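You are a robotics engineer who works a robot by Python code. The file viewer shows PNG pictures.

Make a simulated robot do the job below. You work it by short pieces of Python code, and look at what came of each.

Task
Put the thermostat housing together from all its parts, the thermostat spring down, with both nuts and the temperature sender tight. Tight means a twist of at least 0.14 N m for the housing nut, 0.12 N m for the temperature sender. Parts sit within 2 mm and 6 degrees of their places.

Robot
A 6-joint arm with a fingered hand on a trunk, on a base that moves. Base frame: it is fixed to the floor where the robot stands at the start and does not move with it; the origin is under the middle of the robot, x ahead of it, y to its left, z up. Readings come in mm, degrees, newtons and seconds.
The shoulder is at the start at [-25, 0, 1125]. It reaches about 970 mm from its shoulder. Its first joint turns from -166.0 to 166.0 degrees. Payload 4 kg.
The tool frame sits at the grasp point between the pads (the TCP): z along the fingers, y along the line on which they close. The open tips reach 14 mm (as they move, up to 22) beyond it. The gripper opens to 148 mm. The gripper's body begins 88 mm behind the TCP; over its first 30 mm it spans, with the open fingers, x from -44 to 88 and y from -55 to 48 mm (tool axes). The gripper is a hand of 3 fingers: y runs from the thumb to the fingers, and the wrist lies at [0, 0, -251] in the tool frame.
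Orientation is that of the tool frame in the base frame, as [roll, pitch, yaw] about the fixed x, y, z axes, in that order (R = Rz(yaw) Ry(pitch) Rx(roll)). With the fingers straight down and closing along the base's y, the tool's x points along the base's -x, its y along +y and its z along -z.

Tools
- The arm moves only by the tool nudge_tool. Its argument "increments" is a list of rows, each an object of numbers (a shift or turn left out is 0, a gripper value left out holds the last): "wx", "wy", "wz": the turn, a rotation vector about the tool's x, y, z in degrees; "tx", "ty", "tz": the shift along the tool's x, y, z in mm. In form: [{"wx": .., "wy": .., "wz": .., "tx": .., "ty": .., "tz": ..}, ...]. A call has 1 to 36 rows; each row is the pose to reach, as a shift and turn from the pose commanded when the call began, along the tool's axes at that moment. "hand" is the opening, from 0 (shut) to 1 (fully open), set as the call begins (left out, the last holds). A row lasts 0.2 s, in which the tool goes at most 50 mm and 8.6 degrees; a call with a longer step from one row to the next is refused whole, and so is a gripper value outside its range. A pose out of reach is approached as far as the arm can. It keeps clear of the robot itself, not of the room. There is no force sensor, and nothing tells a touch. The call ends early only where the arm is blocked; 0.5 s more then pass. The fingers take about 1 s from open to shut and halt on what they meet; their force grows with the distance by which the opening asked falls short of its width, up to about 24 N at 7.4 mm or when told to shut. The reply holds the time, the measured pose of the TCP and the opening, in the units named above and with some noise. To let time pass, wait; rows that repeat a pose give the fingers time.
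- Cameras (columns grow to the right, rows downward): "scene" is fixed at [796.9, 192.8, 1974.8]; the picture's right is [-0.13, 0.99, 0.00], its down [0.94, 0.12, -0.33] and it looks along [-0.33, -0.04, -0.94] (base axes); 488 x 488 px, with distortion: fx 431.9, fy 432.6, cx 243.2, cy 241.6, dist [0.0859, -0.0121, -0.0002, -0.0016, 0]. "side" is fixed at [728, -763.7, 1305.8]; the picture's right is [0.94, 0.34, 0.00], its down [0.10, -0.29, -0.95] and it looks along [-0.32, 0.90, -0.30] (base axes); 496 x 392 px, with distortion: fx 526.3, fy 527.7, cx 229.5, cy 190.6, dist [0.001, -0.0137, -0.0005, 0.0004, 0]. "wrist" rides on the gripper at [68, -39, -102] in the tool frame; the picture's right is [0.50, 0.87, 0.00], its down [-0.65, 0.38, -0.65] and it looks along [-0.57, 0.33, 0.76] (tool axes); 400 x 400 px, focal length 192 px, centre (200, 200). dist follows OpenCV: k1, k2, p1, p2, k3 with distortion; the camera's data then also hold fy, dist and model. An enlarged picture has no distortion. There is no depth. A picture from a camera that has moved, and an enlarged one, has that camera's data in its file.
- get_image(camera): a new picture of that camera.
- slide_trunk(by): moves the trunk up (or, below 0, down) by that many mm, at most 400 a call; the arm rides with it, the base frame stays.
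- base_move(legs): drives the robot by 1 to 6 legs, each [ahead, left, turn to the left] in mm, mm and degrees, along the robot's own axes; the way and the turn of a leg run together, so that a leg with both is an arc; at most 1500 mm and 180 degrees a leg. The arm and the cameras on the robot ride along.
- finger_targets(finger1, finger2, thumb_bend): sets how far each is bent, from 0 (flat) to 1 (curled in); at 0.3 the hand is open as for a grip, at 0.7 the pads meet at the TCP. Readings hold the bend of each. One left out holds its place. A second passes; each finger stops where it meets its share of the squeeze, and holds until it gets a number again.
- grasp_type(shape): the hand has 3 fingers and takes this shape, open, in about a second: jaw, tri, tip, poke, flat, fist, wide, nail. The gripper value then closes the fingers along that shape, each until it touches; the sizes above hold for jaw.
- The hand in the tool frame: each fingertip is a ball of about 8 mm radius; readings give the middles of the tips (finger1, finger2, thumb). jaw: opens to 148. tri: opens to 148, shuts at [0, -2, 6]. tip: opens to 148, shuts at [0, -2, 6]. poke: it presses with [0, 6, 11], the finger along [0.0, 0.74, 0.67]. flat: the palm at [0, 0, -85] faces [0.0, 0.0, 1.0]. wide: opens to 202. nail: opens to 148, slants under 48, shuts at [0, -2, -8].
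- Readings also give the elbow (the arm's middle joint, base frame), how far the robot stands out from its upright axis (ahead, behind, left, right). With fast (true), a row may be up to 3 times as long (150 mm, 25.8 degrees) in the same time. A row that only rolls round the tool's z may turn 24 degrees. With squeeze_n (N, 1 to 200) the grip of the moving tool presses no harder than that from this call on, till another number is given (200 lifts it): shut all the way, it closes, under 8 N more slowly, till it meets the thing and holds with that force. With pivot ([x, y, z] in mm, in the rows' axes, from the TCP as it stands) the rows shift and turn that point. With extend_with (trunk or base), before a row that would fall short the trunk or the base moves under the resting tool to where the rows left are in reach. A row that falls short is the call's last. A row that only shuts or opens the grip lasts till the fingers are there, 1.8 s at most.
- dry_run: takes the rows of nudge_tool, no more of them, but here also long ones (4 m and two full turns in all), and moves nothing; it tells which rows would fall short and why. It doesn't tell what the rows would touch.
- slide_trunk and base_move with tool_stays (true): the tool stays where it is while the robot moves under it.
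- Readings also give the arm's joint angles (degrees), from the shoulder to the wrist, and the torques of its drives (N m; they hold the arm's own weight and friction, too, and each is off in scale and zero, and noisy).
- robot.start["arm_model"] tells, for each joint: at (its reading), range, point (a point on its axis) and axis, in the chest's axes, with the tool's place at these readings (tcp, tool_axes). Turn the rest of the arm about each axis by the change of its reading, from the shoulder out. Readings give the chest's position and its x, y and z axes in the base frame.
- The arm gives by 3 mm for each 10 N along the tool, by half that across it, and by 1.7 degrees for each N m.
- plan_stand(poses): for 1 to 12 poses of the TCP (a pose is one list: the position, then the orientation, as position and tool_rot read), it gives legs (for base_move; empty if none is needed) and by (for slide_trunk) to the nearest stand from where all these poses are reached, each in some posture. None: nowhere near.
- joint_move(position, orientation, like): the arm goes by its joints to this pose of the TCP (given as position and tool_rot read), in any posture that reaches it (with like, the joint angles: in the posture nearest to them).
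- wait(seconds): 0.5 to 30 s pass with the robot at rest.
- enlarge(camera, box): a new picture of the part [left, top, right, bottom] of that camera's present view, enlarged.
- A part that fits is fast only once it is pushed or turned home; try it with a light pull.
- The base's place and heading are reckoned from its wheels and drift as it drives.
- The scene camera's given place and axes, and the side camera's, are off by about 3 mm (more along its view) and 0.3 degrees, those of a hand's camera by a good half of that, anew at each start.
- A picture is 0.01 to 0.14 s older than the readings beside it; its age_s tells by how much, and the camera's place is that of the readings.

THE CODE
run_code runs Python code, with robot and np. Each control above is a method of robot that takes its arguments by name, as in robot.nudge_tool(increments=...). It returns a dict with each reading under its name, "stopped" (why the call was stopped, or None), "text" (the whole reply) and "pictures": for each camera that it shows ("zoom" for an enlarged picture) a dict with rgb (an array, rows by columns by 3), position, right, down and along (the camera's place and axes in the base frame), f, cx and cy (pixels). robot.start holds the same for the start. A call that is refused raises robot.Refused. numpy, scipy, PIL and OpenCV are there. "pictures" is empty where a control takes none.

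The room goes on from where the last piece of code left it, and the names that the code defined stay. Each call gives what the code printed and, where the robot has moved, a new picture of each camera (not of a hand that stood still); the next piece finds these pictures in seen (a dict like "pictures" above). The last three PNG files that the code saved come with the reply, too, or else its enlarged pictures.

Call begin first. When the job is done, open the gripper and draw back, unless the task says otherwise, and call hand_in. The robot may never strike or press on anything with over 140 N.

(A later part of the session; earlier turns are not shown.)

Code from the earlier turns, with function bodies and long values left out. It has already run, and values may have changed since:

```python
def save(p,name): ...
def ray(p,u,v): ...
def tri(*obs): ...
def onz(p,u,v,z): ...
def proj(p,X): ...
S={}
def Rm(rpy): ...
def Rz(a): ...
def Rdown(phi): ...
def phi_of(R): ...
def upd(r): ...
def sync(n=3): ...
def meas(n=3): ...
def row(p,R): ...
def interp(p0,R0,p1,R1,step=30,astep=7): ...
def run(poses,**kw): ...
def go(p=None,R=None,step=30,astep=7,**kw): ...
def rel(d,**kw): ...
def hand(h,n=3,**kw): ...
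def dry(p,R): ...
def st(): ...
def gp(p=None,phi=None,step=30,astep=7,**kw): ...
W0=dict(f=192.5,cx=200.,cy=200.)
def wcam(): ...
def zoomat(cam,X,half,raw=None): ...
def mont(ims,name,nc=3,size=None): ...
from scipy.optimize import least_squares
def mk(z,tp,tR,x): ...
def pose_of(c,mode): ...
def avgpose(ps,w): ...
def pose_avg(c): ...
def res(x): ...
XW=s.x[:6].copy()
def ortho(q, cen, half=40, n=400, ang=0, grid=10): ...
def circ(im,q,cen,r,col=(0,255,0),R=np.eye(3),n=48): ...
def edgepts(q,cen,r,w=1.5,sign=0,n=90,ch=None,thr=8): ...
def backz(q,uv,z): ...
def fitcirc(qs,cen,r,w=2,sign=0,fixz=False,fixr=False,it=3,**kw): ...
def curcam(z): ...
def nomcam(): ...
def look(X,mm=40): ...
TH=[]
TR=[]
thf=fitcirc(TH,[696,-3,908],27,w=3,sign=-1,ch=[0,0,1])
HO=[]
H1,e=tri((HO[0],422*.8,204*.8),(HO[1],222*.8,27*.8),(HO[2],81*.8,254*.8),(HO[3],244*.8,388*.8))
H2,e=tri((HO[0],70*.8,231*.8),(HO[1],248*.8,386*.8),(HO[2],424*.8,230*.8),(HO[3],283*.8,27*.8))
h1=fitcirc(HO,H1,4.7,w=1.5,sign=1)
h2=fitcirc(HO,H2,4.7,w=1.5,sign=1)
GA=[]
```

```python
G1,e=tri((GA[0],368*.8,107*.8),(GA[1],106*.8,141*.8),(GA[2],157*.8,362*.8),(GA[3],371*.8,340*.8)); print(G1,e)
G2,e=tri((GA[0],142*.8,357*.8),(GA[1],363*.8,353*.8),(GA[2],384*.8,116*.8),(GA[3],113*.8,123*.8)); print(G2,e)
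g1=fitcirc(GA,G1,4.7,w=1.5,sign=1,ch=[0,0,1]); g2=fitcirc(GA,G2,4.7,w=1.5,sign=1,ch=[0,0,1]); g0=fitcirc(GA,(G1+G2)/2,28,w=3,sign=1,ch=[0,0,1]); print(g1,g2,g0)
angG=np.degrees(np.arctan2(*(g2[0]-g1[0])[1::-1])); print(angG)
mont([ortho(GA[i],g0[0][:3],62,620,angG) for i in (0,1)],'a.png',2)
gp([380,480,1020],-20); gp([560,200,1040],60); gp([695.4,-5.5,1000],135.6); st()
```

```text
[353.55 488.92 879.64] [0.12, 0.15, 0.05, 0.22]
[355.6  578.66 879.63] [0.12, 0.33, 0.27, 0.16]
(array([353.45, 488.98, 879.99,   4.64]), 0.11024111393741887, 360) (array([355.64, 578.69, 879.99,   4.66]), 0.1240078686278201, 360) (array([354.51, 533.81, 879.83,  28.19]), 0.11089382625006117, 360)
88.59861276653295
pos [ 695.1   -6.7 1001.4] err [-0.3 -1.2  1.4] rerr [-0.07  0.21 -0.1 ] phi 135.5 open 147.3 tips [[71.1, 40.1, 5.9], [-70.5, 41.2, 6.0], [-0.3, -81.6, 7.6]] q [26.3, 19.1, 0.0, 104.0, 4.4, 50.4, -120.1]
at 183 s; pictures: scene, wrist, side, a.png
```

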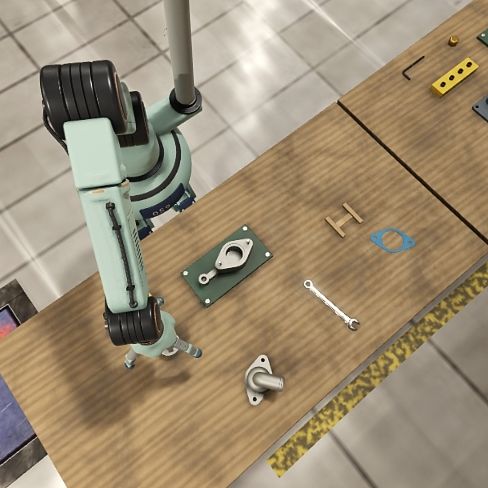

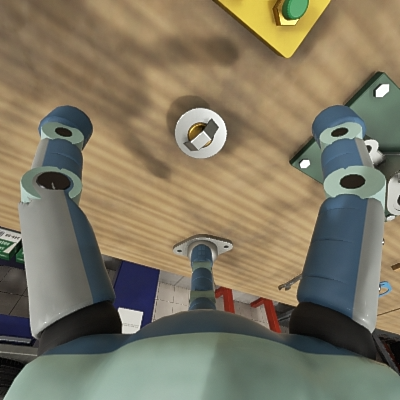

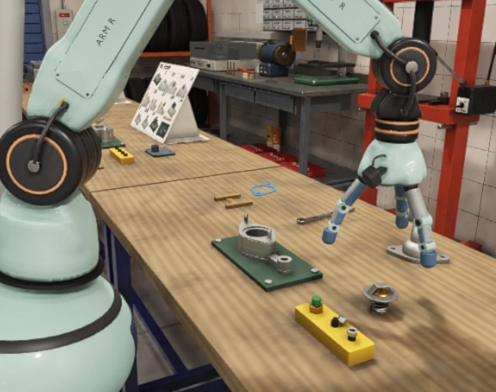

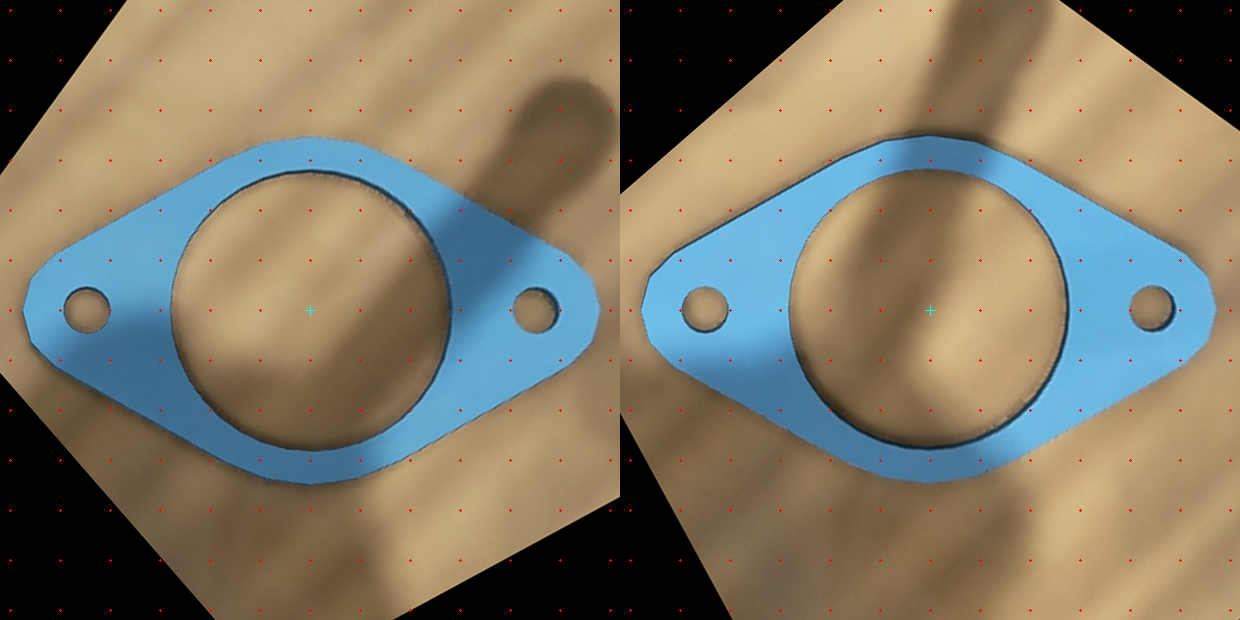

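```python
gp([695.4,-5.5,960],45.6,hand=0.47)
gp([695.4,-5.5,914.4],step=10); st()
a=zoomat('side',[702,0,912],35); b=look([695.4,-5.5,907],50)
hand(0.0,n=6,squeeze_n=7); st()
c=zoomat('side',[702,0,912],35); d=look([695.4,-5.5,907],50)
mont([a,b,c,d],'a.png',2)
```

```text
pos [695.8  -5.7 914.4] err [ 0.4 -0.2  0. ] rerr [0.21 0.36 0.  ] phi 45.6 open 69.4 tips [[37.0, 20.4, 5.7], [-37.2, 20.6, 6.2], [-0.7, -42.1, 6.7]] q [25.8, 27.7, 0.0, 107.0, 5.6, 38.9, -31.2]
pos [695.9  -5.7 914.5] err [ 0.5 -0.2  0.1] rerr [0.21 0.36 0.  ] phi 45.6 open 49.3 tips [[28.1, 16.1, 6.2], [-29.7, 15.8, 6.4], [-0.5, -31.5, 5.5]] q [25.8, 27.6, 0.0, 107.0, 5.5, 38.9, -31.1]
at 189 s; pictures: scene, wrist, side, a.png
```

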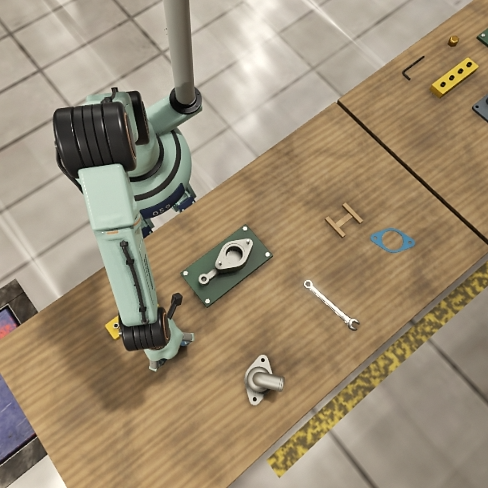

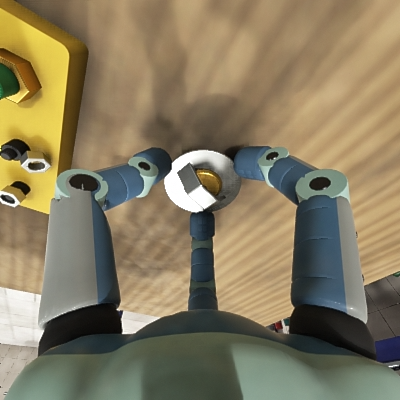

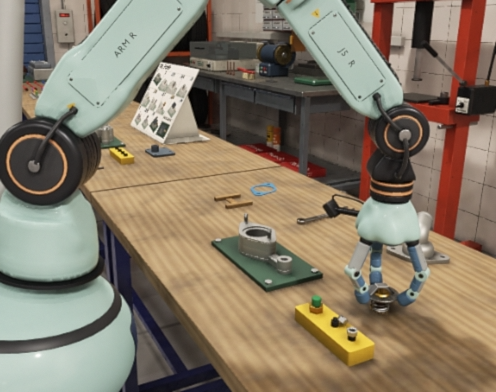

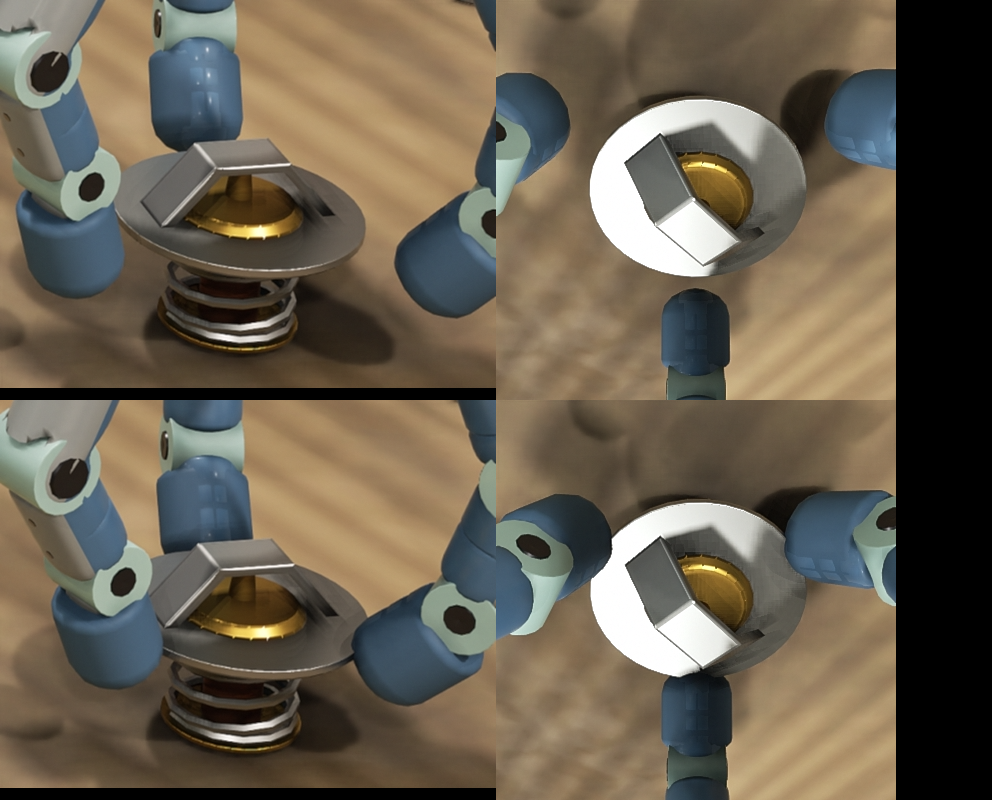

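```python
rel([0,0,12],step=3); st()
c=zoomat('side',[702,0,922],35); d=look([695.4,-5.5,919],40)
f=fitcirc([d],[695.4,-5.5,919],27,w=2,sign=-1,ch=[0,0,1],fixr=True); print(f, d['aR'].T@(f[0][:3]-d['ap']))
mont([c,d],'a.png',2)
```

```text
pos [695.7  -5.  925.1] err [ 0.3  0.5 -1.3] rerr [0.14 0.28 0.  ] phi 45.6 open 49.3 tips [[28.1, 16.1, 6.2], [-29.7, 15.8, 6.4], [-0.5, -31.5, 5.5]] q [25.9, 26.3, 0.0, 106.8, 5.4, 40.4, -31.0]
(array([697.21,  -5.97, 916.04,  27.  ]), 0.07915598763872111, 52) [-1.4   1.32  9.98]
at 190 s; pictures: scene, wrist, side, a.png
```

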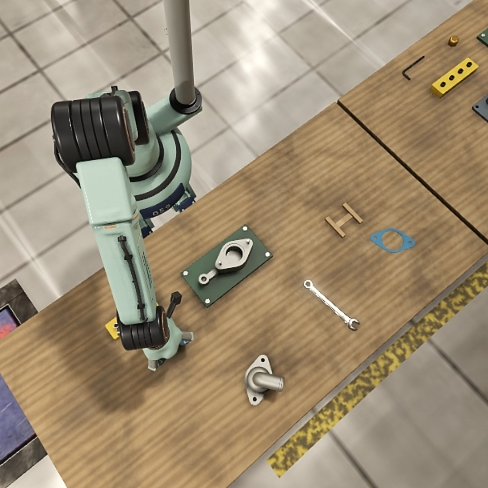

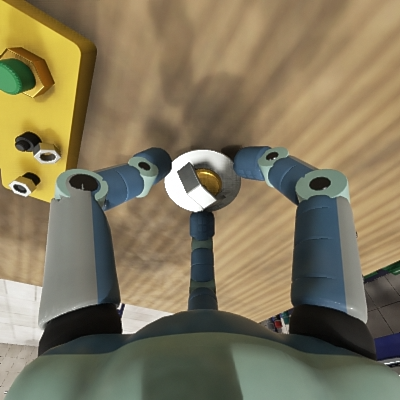

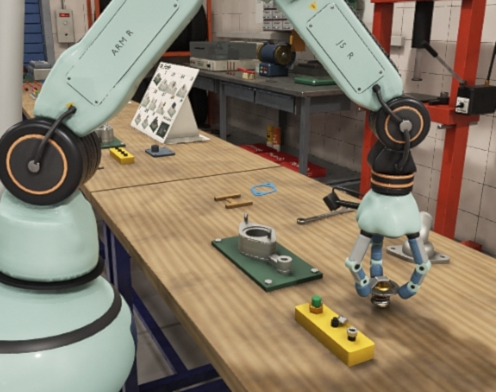

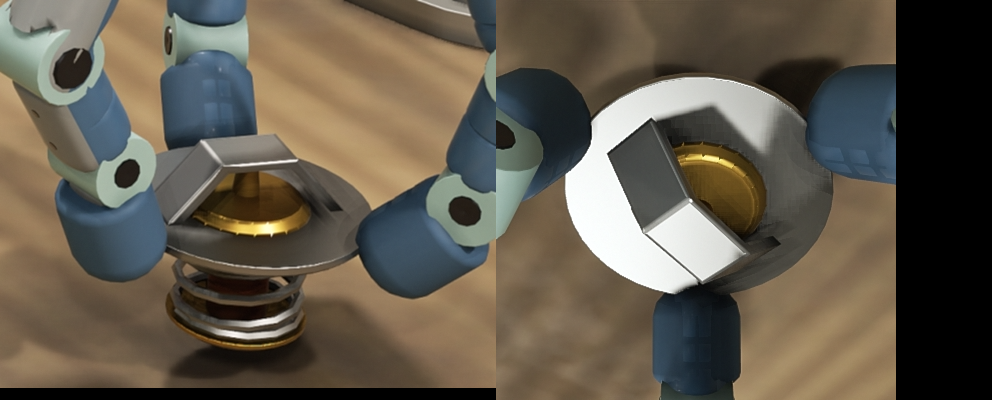

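```python
C=np.array([457.95,122.0,926.3])
gp([695.4,-5.5,1005],step=12); gp([C[0],C[1],1005],step=20); gp([C[0],C[1],968],step=8); st()
d=look([C[0],C[1],945],50)
f=fitcirc([d],d['ap']+[0,0,-7.6],26.8,w=2,sign=-1,ch=[0,0,1],fixz=True); print(f, d['aR'].T@(f[0][:3]-d['ap']))
im=d['rgb'].copy(); circ(im,d,f[0][:3],f[0][3]); circ(im,d,[C[0],C[1],924.15],22.1,(255,0,0)); circ(im,d,C,28,(255,0,0))
c=zoomat('side',[464,126,945],35)
mont([c,im],'a.png',2,650)
```

```text
pos [458.7 121.6 968.4] err [ 0.75 -0.4   0.4 ] rerr [-0.    0.14 -0.1 ] phi 45.5 open 0.0 tips [[6.1, 3.5, 7.1], [-5.8, 3.0, 6.9], [-0.5, -7.2, 6.7]] q [-8.1, 7.2, 0.0, 129.4, -1.7, 36.0, 8.2]
(array([457.86, 121.44, 960.7 ,  28.51]), 0.11549836410645575, 12) [ 0.2  -0.36  7.6 ]
at 197 s; pictures: scene, wrist, side, a.png
```

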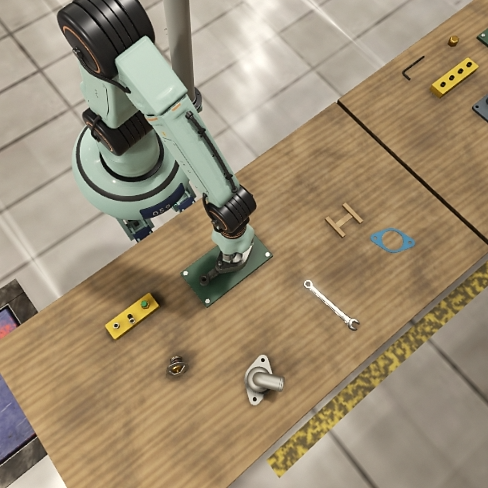

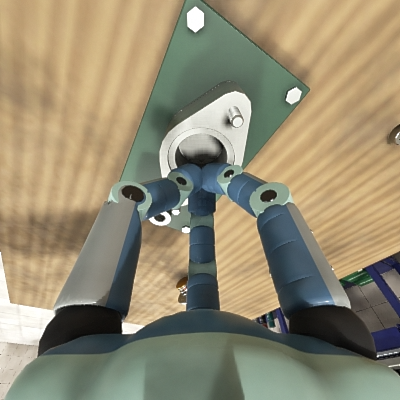

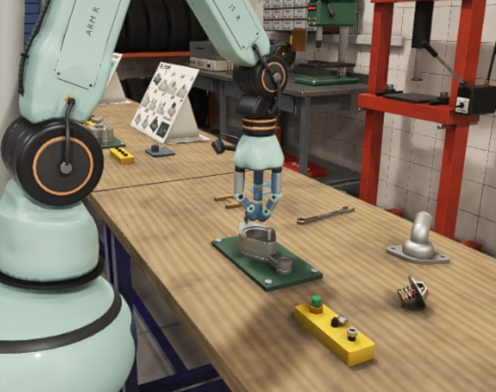

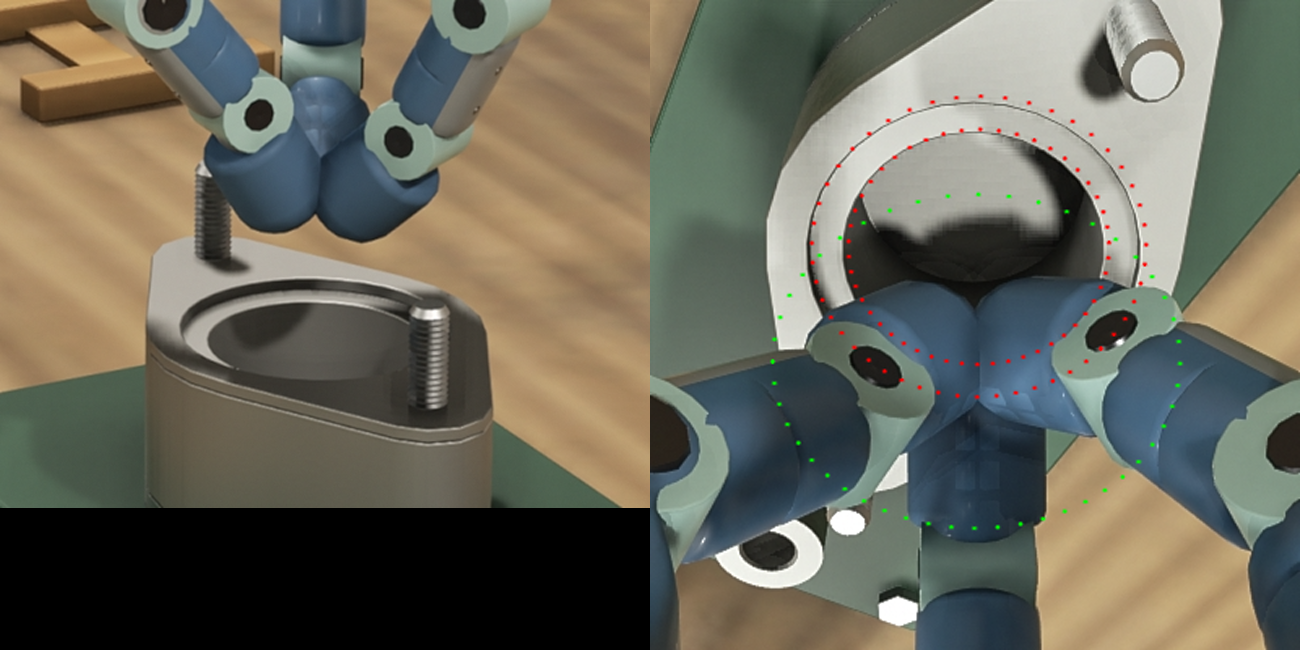

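```python
a=robot.enlarge(camera='side',box=[380,265,445,317])['pictures']['zoom']; b=robot.enlarge(camera='scene',box=[150,340,204,394])['pictures']['zoom']
X,e=tri((a,248,205),(b,244,240)); print(X,e)
gp([C[0],C[1],1010],step=15); hand(1.0,squeeze_n=200)
T0=X+[-6.5,-6,0]
gp([T0[0],T0[1],1010]); gp([T0[0],T0[1],985])
TH2=[]
for ph in [-130,-40,50,140]:
    gp(phi=ph); TH2.append(look(T0,42))
mont([a,b],'a.png',2); mont(TH2,'b.png',2,500)
```

```text
[751.36  29.49 901.61] [3.84, 3.84]
at 218 s; pictures: scene, wrist, side, a.png, b.png
```

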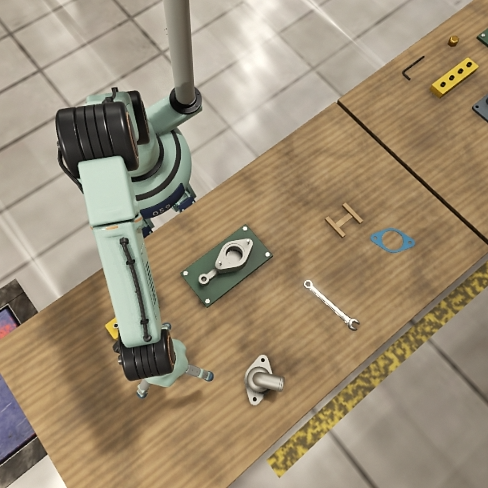

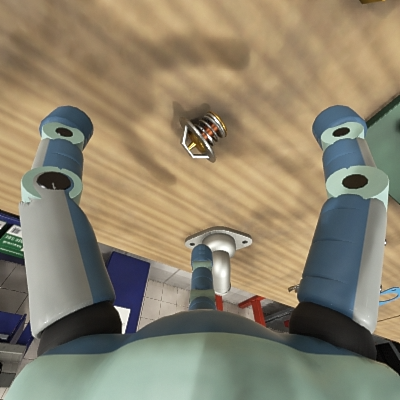

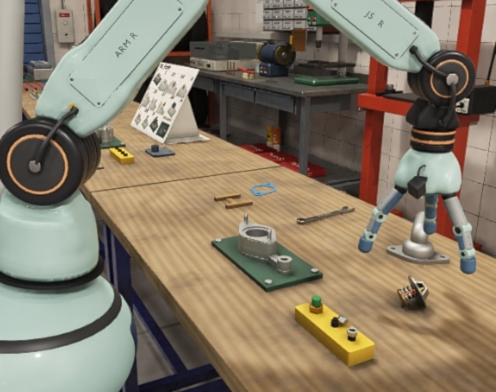

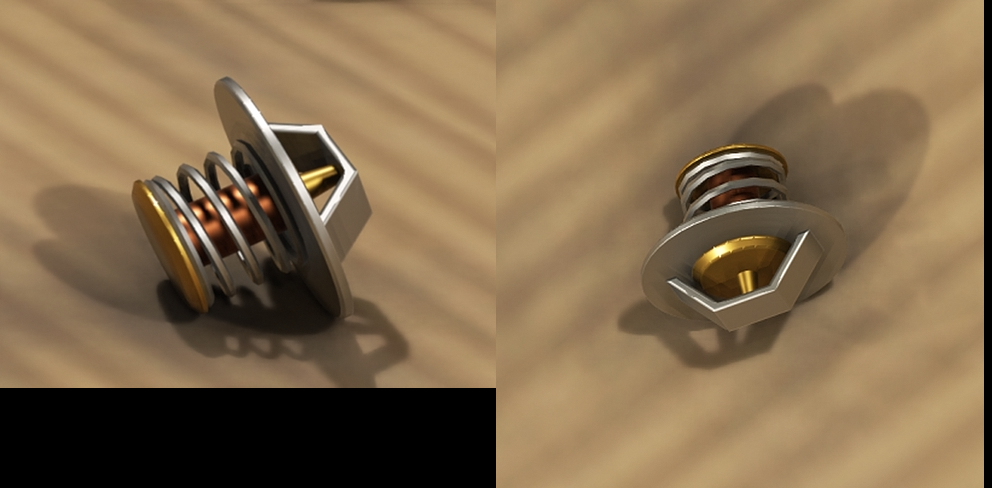

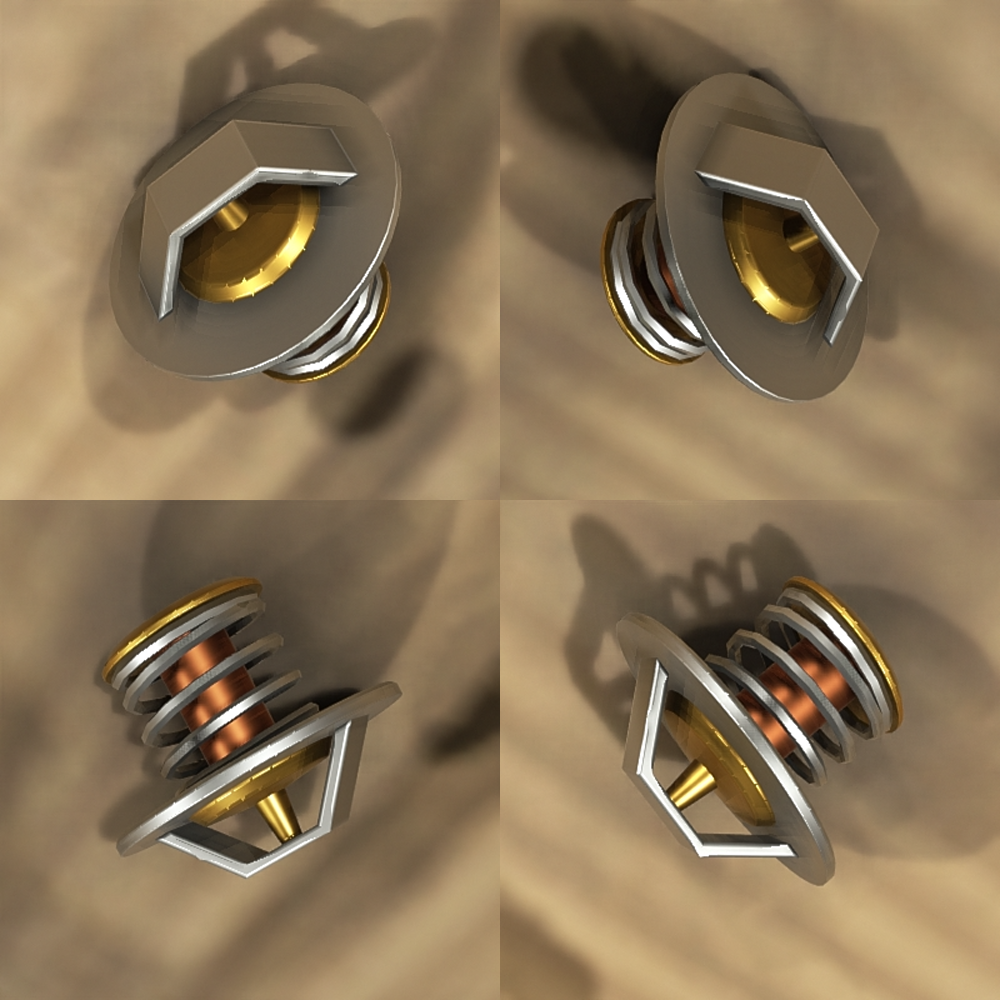

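```python
def axR(az,el):
    a=np.array([np.cos(np.radians(el))*np.cos(np.radians(az)),np.cos(np.radians(el))*np.sin(np.radians(az)),np.sin(np.radians(el))])
    s=np.array([-np.sin(np.radians(az)),np.cos(np.radians(az)),0]); return np.stack([s,np.cross(a,s),a],1)
def cdist(q,pts,cen,r,R):
    a=np.linspace(0,2*np.pi,1440); uv=proj(q,np.array(cen)+r*(np.outer(np.cos(a),R[:,0])+np.outer(np.sin(a),R[:,1])))
    return np.linalg.norm(uv[None]-np.array(pts)[:,None],axis=2).min(1)
pts=[[(396,200),(380,123),(320,85),(240,98),(160,170),(110,280),(135,355),(200,377),(290,345),(365,280)],
     [(242,74),(190,100),(163,180),(180,280),(240,370),(295,400),(345,385),(368,310)],[(122,355),(401,198),(260,262)],[(322,385),(118,130),(230,235)]]
f=lambda x: np.concatenate([cdist(TH2[i],np.array(pts[i])*.8,x[:3],27,axR(x[3],x[4])) for i in range(4)])
s=least_squares(f,[748,24,903,-7,23],diff_step=1e-4,x_scale=1); print(s.x,s.fun)
Tc=s.x[:3]; Taz,Tel=s.x[3:]; TRm=axR(Taz,Tel)
ims=[]
for q in TH2:
    im=q['rgb'].copy(); circ(im,q,Tc,27,R=TRm); circ(im,q,Tc-TRm[:,2]*28.5,15,(255,0,0),R=TRm); circ(im,q,Tc+TRm[:,2]*14,1,(0,0,255),R=TRm); ims.append(im)
mont(ims,'a.png',2,500)
for o in [((TH2[0],176*.8,236*.8),(TH2[1],305*.8,201*.8)),((TH2[0],260*.8,172*.8),(TH2[1],362*.8,280*.8))]:
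    X,e=tri(*o); print(X,e,TRm.T@(X-Tc))
```

```text
[749.59  23.77 903.72  22.61  24.47] [0.38 1.9  0.5  1.96 3.8  0.24 1.91 0.31 2.36 2.2  1.66 3.81 1.13 2.98 0.35 1.74 1.2  0.26 1.59 1.52 4.06 2.69 1.82 5.95]
[754.96  33.78 914.64] [0.35, 0.35] [ 7.18  6.29 12.54]
[762.17  19.3  914.17] [0.33, 0.33] [-8.96  5.41 13.34]
at 218 s; pictures: a.png
```

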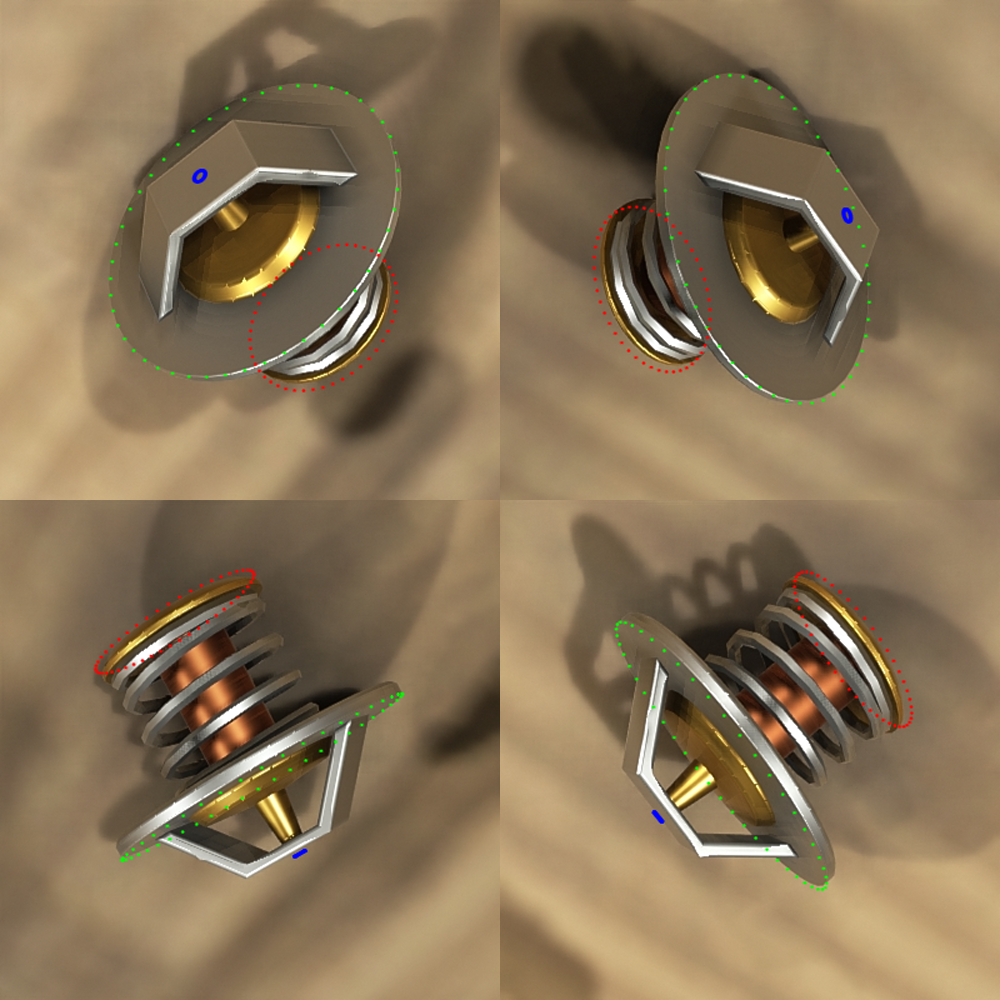

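```python
Pv=Tc-28.5*TRm[:,2]-15*TRm[:,1]; print(Pv); Pv[2]=878
hz=np.array([np.cos(np.radians(Taz)),np.sin(np.radians(Taz)),0])
gp([760,28,985],Taz-60)
r=upd(robot.finger_targets(finger2=0.68,thumb_bend=0.68)); print(r['fingertips'],r['bend'])
ft=np.array(r['fingertips']); mid=(ft[1]+ft[2])/2; print(mid, S['R']@mid)
off=-hz*5.75+[0,0,-6]
def arc(th,rad=51): return Pv+rad*(np.cos(np.radians(th))*hz+np.array([0,0,np.sin(np.radians(th))]))-off
p=arc(66.3)+TRm[:,2]*7
gp(p+[0,0,25],step=15); gp(p,step=6); st()
a=zoomat('side',Tc+[6,6,8],40); b=look(Tc,50); mont([a,b],'a.png',2)
```

```text
[731.38  16.18 878.26]
[[70.4, 41.4, 6.3], [-27.0, 15.5, 11.7], [0.1, -15.7, 7.5]] [0.3, 0.56, 0.68]
[-13.45  -0.1    9.6 ] [ -8.25 -10.63  -9.6 ]
pos [762.3  28.8 933.1] err [ 0.81  0.08 -0.5 ] rerr [-0.14 -0.02 -0.01] phi -37.4 open 73.8 tips [[70.4, 41.4, 6.3], [-9.9, 5.2, 5.7], [0.1, -12.6, 5.7]] q [24.6, 34.2, 0.0, 89.6, 4.0, 49.4, 54.9]
at 227 s; pictures: scene, wrist, side, a.png
```

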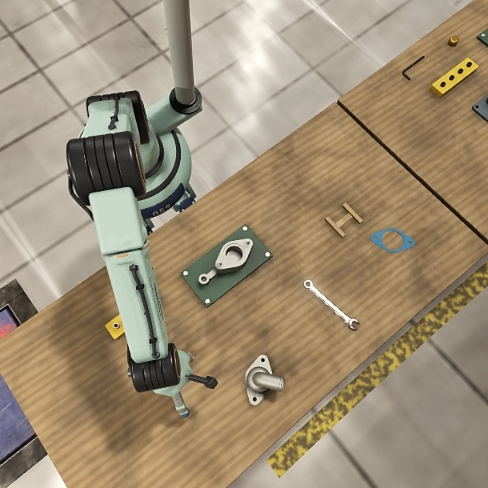

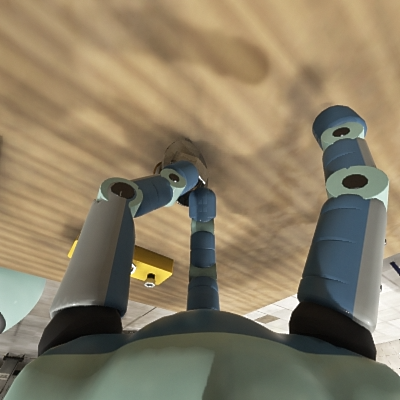

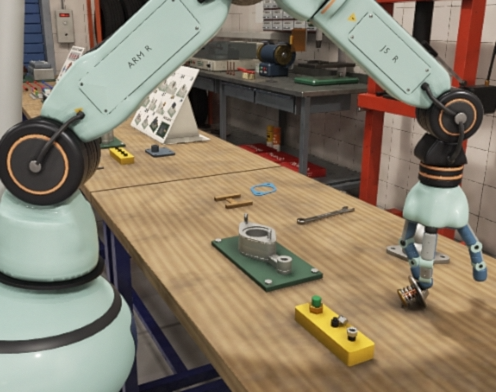

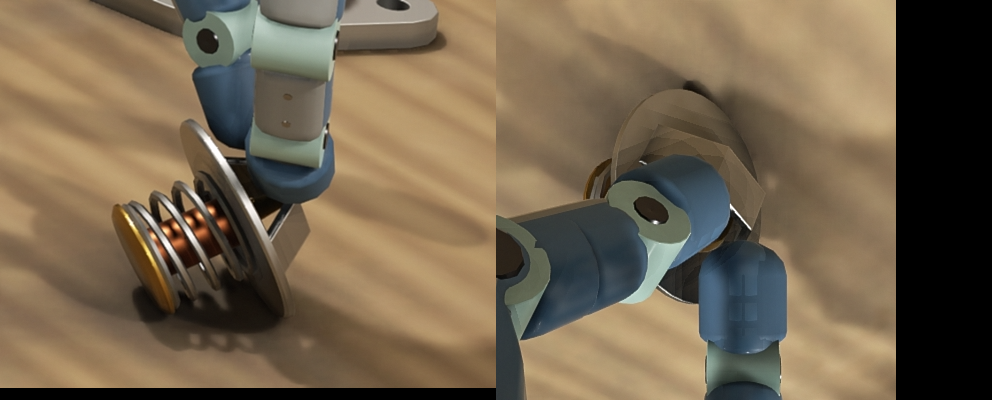

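```python
gp(arc(66.3),step=2)
run([(arc(t),S['R']) for t in np.arange(68,85,2.0)]); st()
a=zoomat('side',Tc+[0,6,8],40); b=look(Tc,50); mont([a,b],'a.png',2)
```

```text
pos [742.   19.7 933.9] err [ 0.39 -0.74 -0.82] rerr [-0.14 -0.02 -0.11] phi -37.5 open 73.3 tips [[70.4, 41.4, 6.3], [-9.9, 5.2, 5.7], [0.1, -12.6, 5.7]] q [24.7, 31.5, 0.0, 94.8, 4.2, 46.9, 54.5]
at 231 s; pictures: scene, wrist, side, a.png
```

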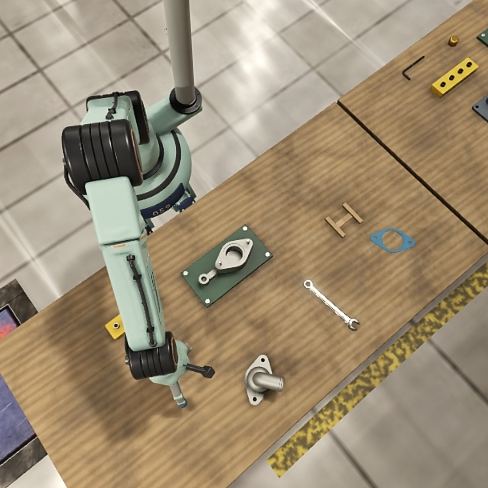

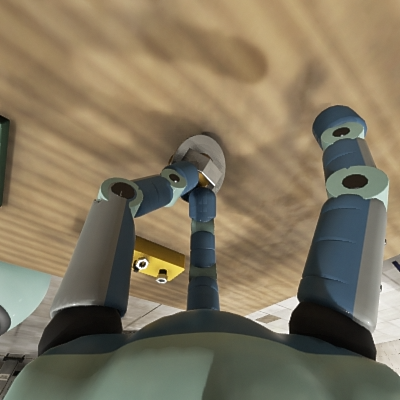

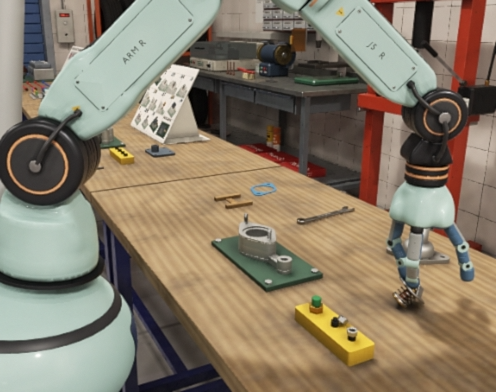

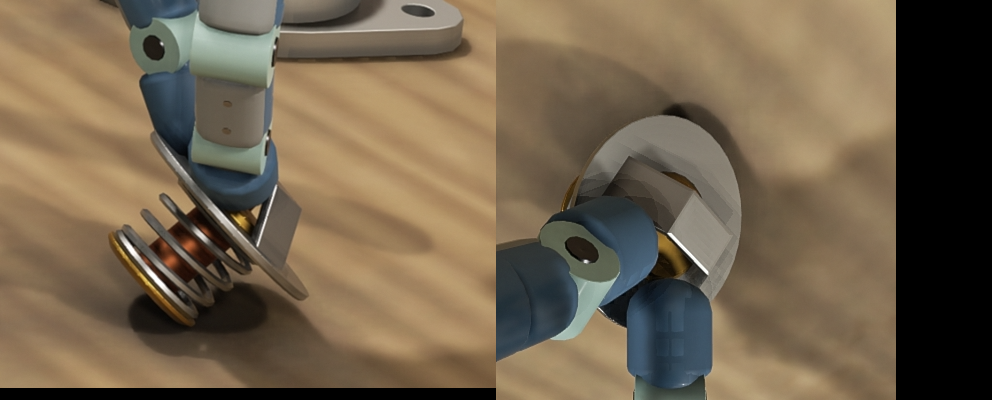

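```python
ims=[]
run([(arc(t,51.5),S['R']) for t in np.arange(86,105,2.0)]); ims.append(zoomat('side',Tc+[-10,0,8],40))
run([(arc(t,52),S['R']) for t in np.arange(106,123,2.0)]); st(); ims.append(zoomat('side',Tc+[-20,0,8],40))
mont(ims,'a.png',2)
```

```text
pos [709.6   7.5 928.4] err [-1.65 -0.3   0.3 ] rerr [-0.14 -0.02 -0.01] phi -37.4 open 73.4 tips [[70.4, 41.4, 6.3], [-9.9, 5.2, 5.7], [0.1, -12.6, 5.7]] q [24.7, 28.1, 0.0, 102.7, 4.5, 42.3, 54.0]
at 235 s; pictures: scene, wrist, side, a.png
```

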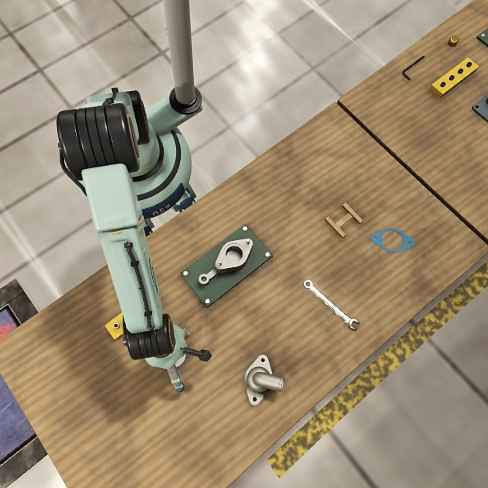

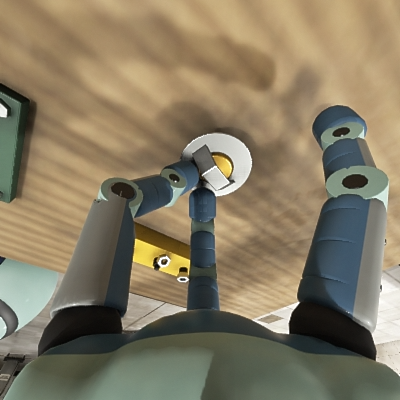

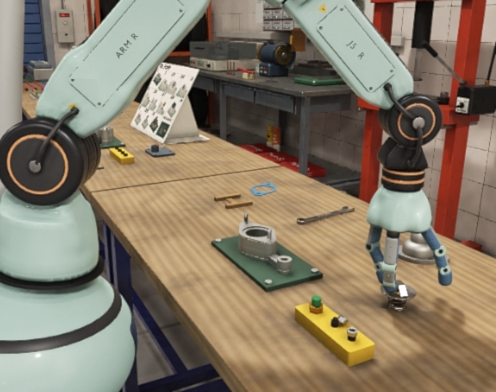

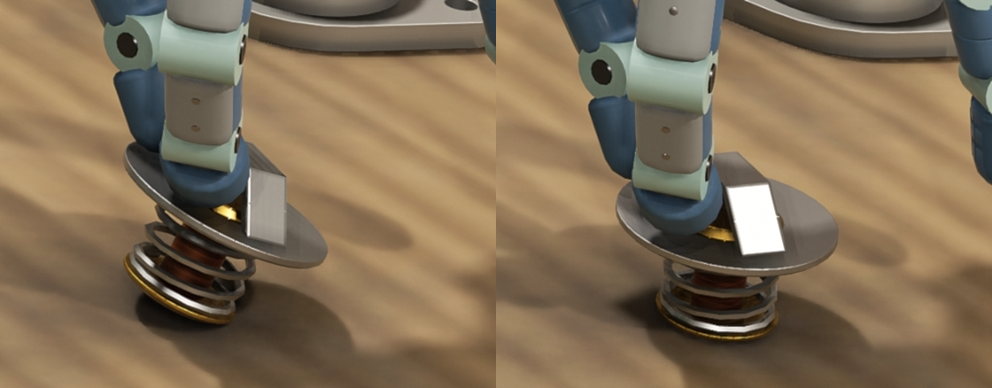

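```python
rel(-hz*5,step=2); rel([0,0,45],step=8); hand(1.0)
T1=Pv-hz*15; T1[2]=907
gp([T1[0],T1[1],975])
TH3=[]
for ph in [-68,22,112]:
    gp(phi=ph); TH3.append(look(T1+[0,0,4],38))
thf=fitcirc(TH3,T1,27,w=4,sign=-1,ch=[0,0,1]); print(thf)
mont([ortho(q,[thf[0][0],thf[0][1],920],30,420,0,5) for q in TH3],'a.png',3)
```

```text
(array([720.57,  10.63, 906.29,  26.84]), 0.19421745092040865, 253)
at 246 s; pictures: scene, wrist, side, a.png
```

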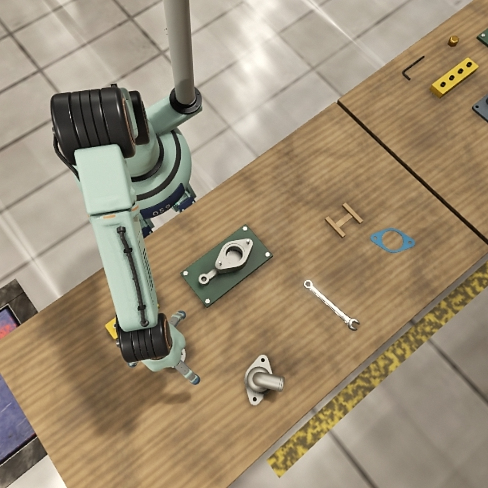

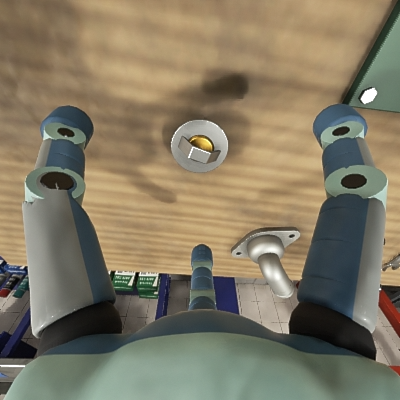

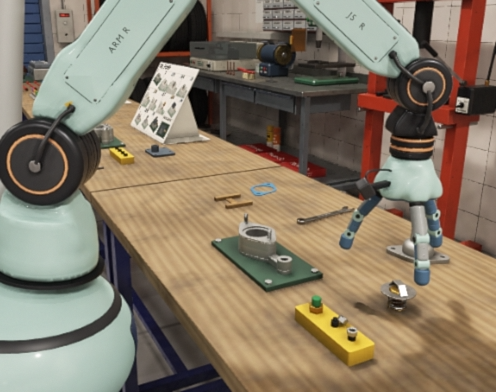

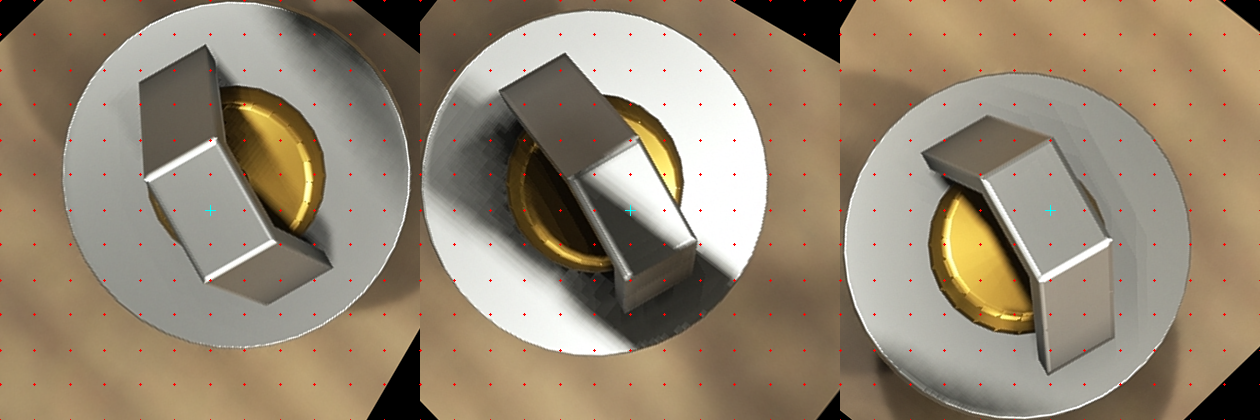

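```python
T1=thf[0][:3].copy(); ph=120.5; yd=Rdown(ph)[:,1]
p=np.r_[T1[:2],922]-yd*7.8
gp(p+[0,0,30],ph,hand=0.25,squeeze_n=15)
upd(robot.finger_targets(thumb_bend=0.48)); 
gp(p,step=6); st()
a=zoomat('side',T1+[6,6,8],35)
upd(robot.finger_targets(finger1=0.72,finger2=0.72)); meas(2); st(); print(S['r']['bend'])
b=zoomat('side',T1+[6,6,8],35); c=look(T1+[0,0,5],38)
rel([0,0,4],step=2); upd(robot.wait(seconds=8)); st()
d=zoomat('side',T1+[6,6,8],35); e=look(T1+[0,0,9],38)
mont([a,b,d,c,e],'a.png',3)
```

```text
pos [725.4   2.6 922.5] err [ 0.87 -1.31  0.5 ] rerr [-0.05  0.09 -0.2 ] phi 120.3 open 68.4 tips [[41.5, 24.5, 6.3], [-41.3, 24.7, 5.9], [-0.9, -49.1, 5.6]] q [25.8, 30.2, 0.0, 100.2, 4.9, 42.9, -105.2]
pos [724.6   3.4 925.3] err [ 0.07 -0.51  3.3 ] rerr [ 0.09  0.05 -0.2 ] phi 120.3 open 53.8 tips [[25.9, 16.0, 9.3], [-27.2, 15.3, 9.3], [-0.9, -49.1, 5.6]] q [25.9, 30.0, 0.0, 100.1, 5.0, 43.2, -105.4]
[0.57, 0.57, 0.48]
pos [725.8   3.8 925.7] err [ 1.27 -0.11 -0.3 ] rerr [-0.05  0.09 -0.2 ] phi 120.3 open 41.7 tips [[11.8, 6.9, 8.3], [-14.0, 8.4, 8.4], [-0.9, -49.1, 5.6]] q [25.8, 29.9, 0.0, 99.9, 4.8, 43.5, -105.0]
at 261 s; pictures: scene, wrist, side, a.png
```

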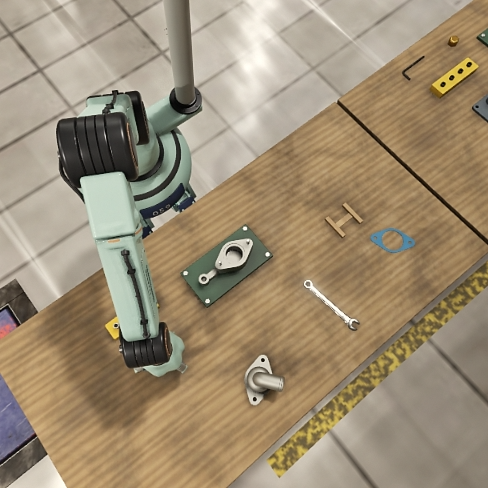

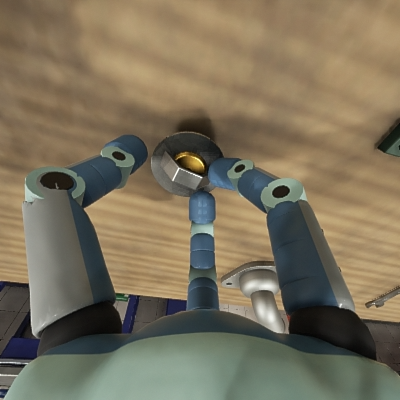

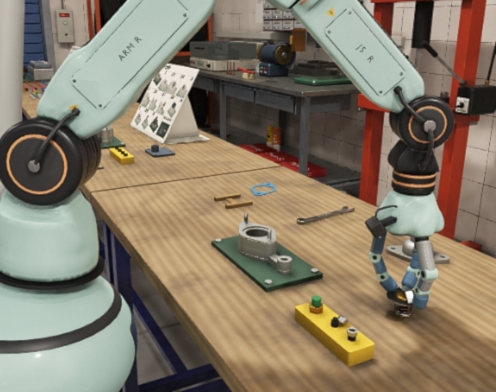

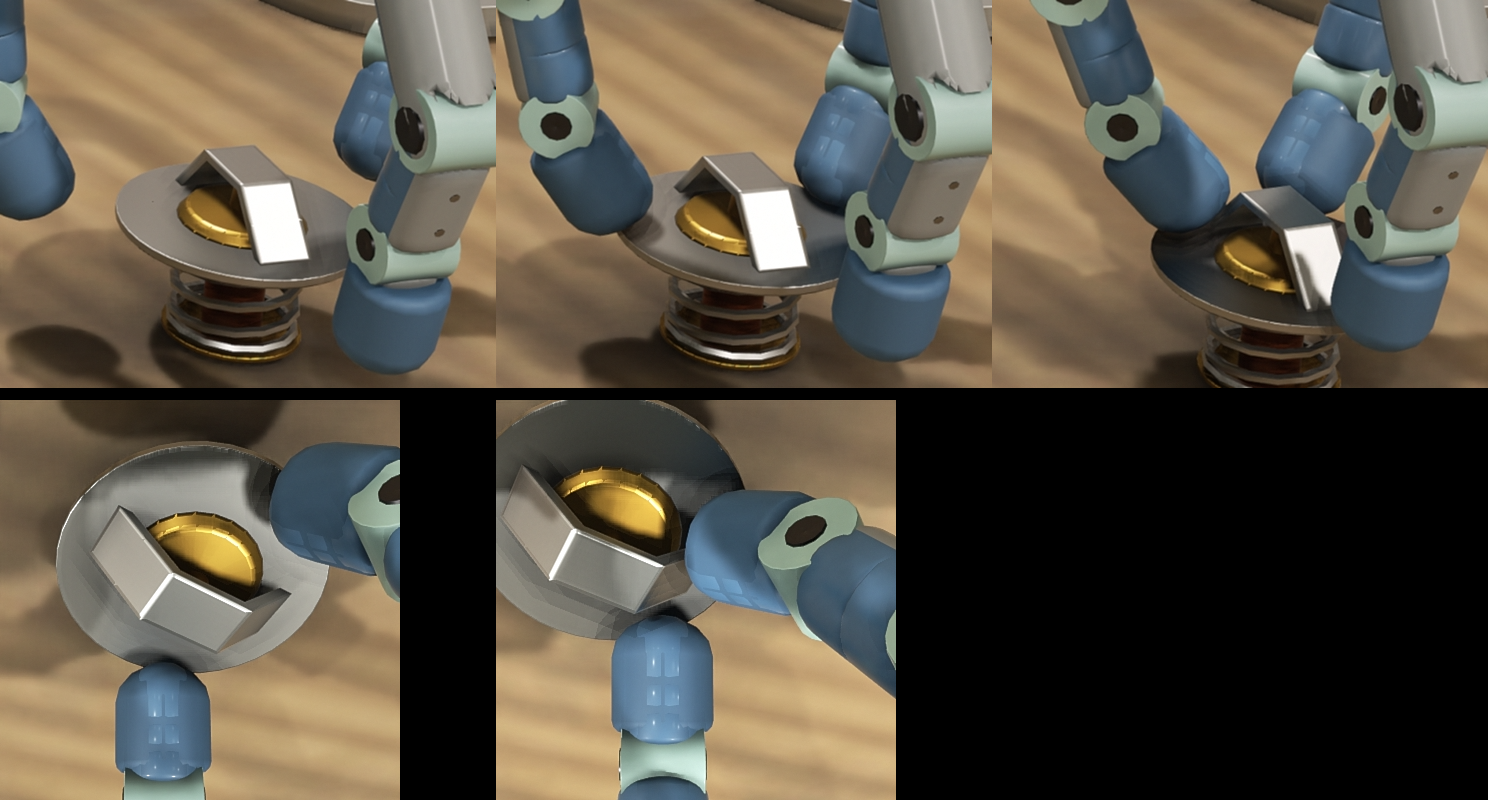

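```python
b=S['r']['bend']; print(b)
upd(robot.finger_targets(finger1=b[0],finger2=b[1])); st()
rel([0,0,8],step=2); rel([0,0,40],step=8); hand(1.0)
T1=T1-yd*-0+np.array([8,-12,0])
gp([T1[0],T1[1],975])
TH3=[]
for ph in [112,22,-68]:
    gp(phi=ph); TH3.append(look(T1+[0,0,4],42))
mont([ortho(q,[T1[0],T1[1],920],30,420,0,5) for q in TH3],'a.png',3); print(T1)
```

```text
[0.66, 0.65, 0.48]
pos [725.8   3.8 925.6] err [ 1.27 -0.11 -0.4 ] rerr [-0.05  0.09 -0.1 ] phi 120.4 open 42.7 tips [[15.0, 7.0, 5.6], [-14.8, 7.6, 5.8], [-0.9, -49.1, 5.6]] q [25.8, 29.9, 0.0, 99.9, 4.8, 43.5, -105.0]
[728.57  -1.37 906.29]
at 273 s; pictures: scene, wrist, side, a.png
```

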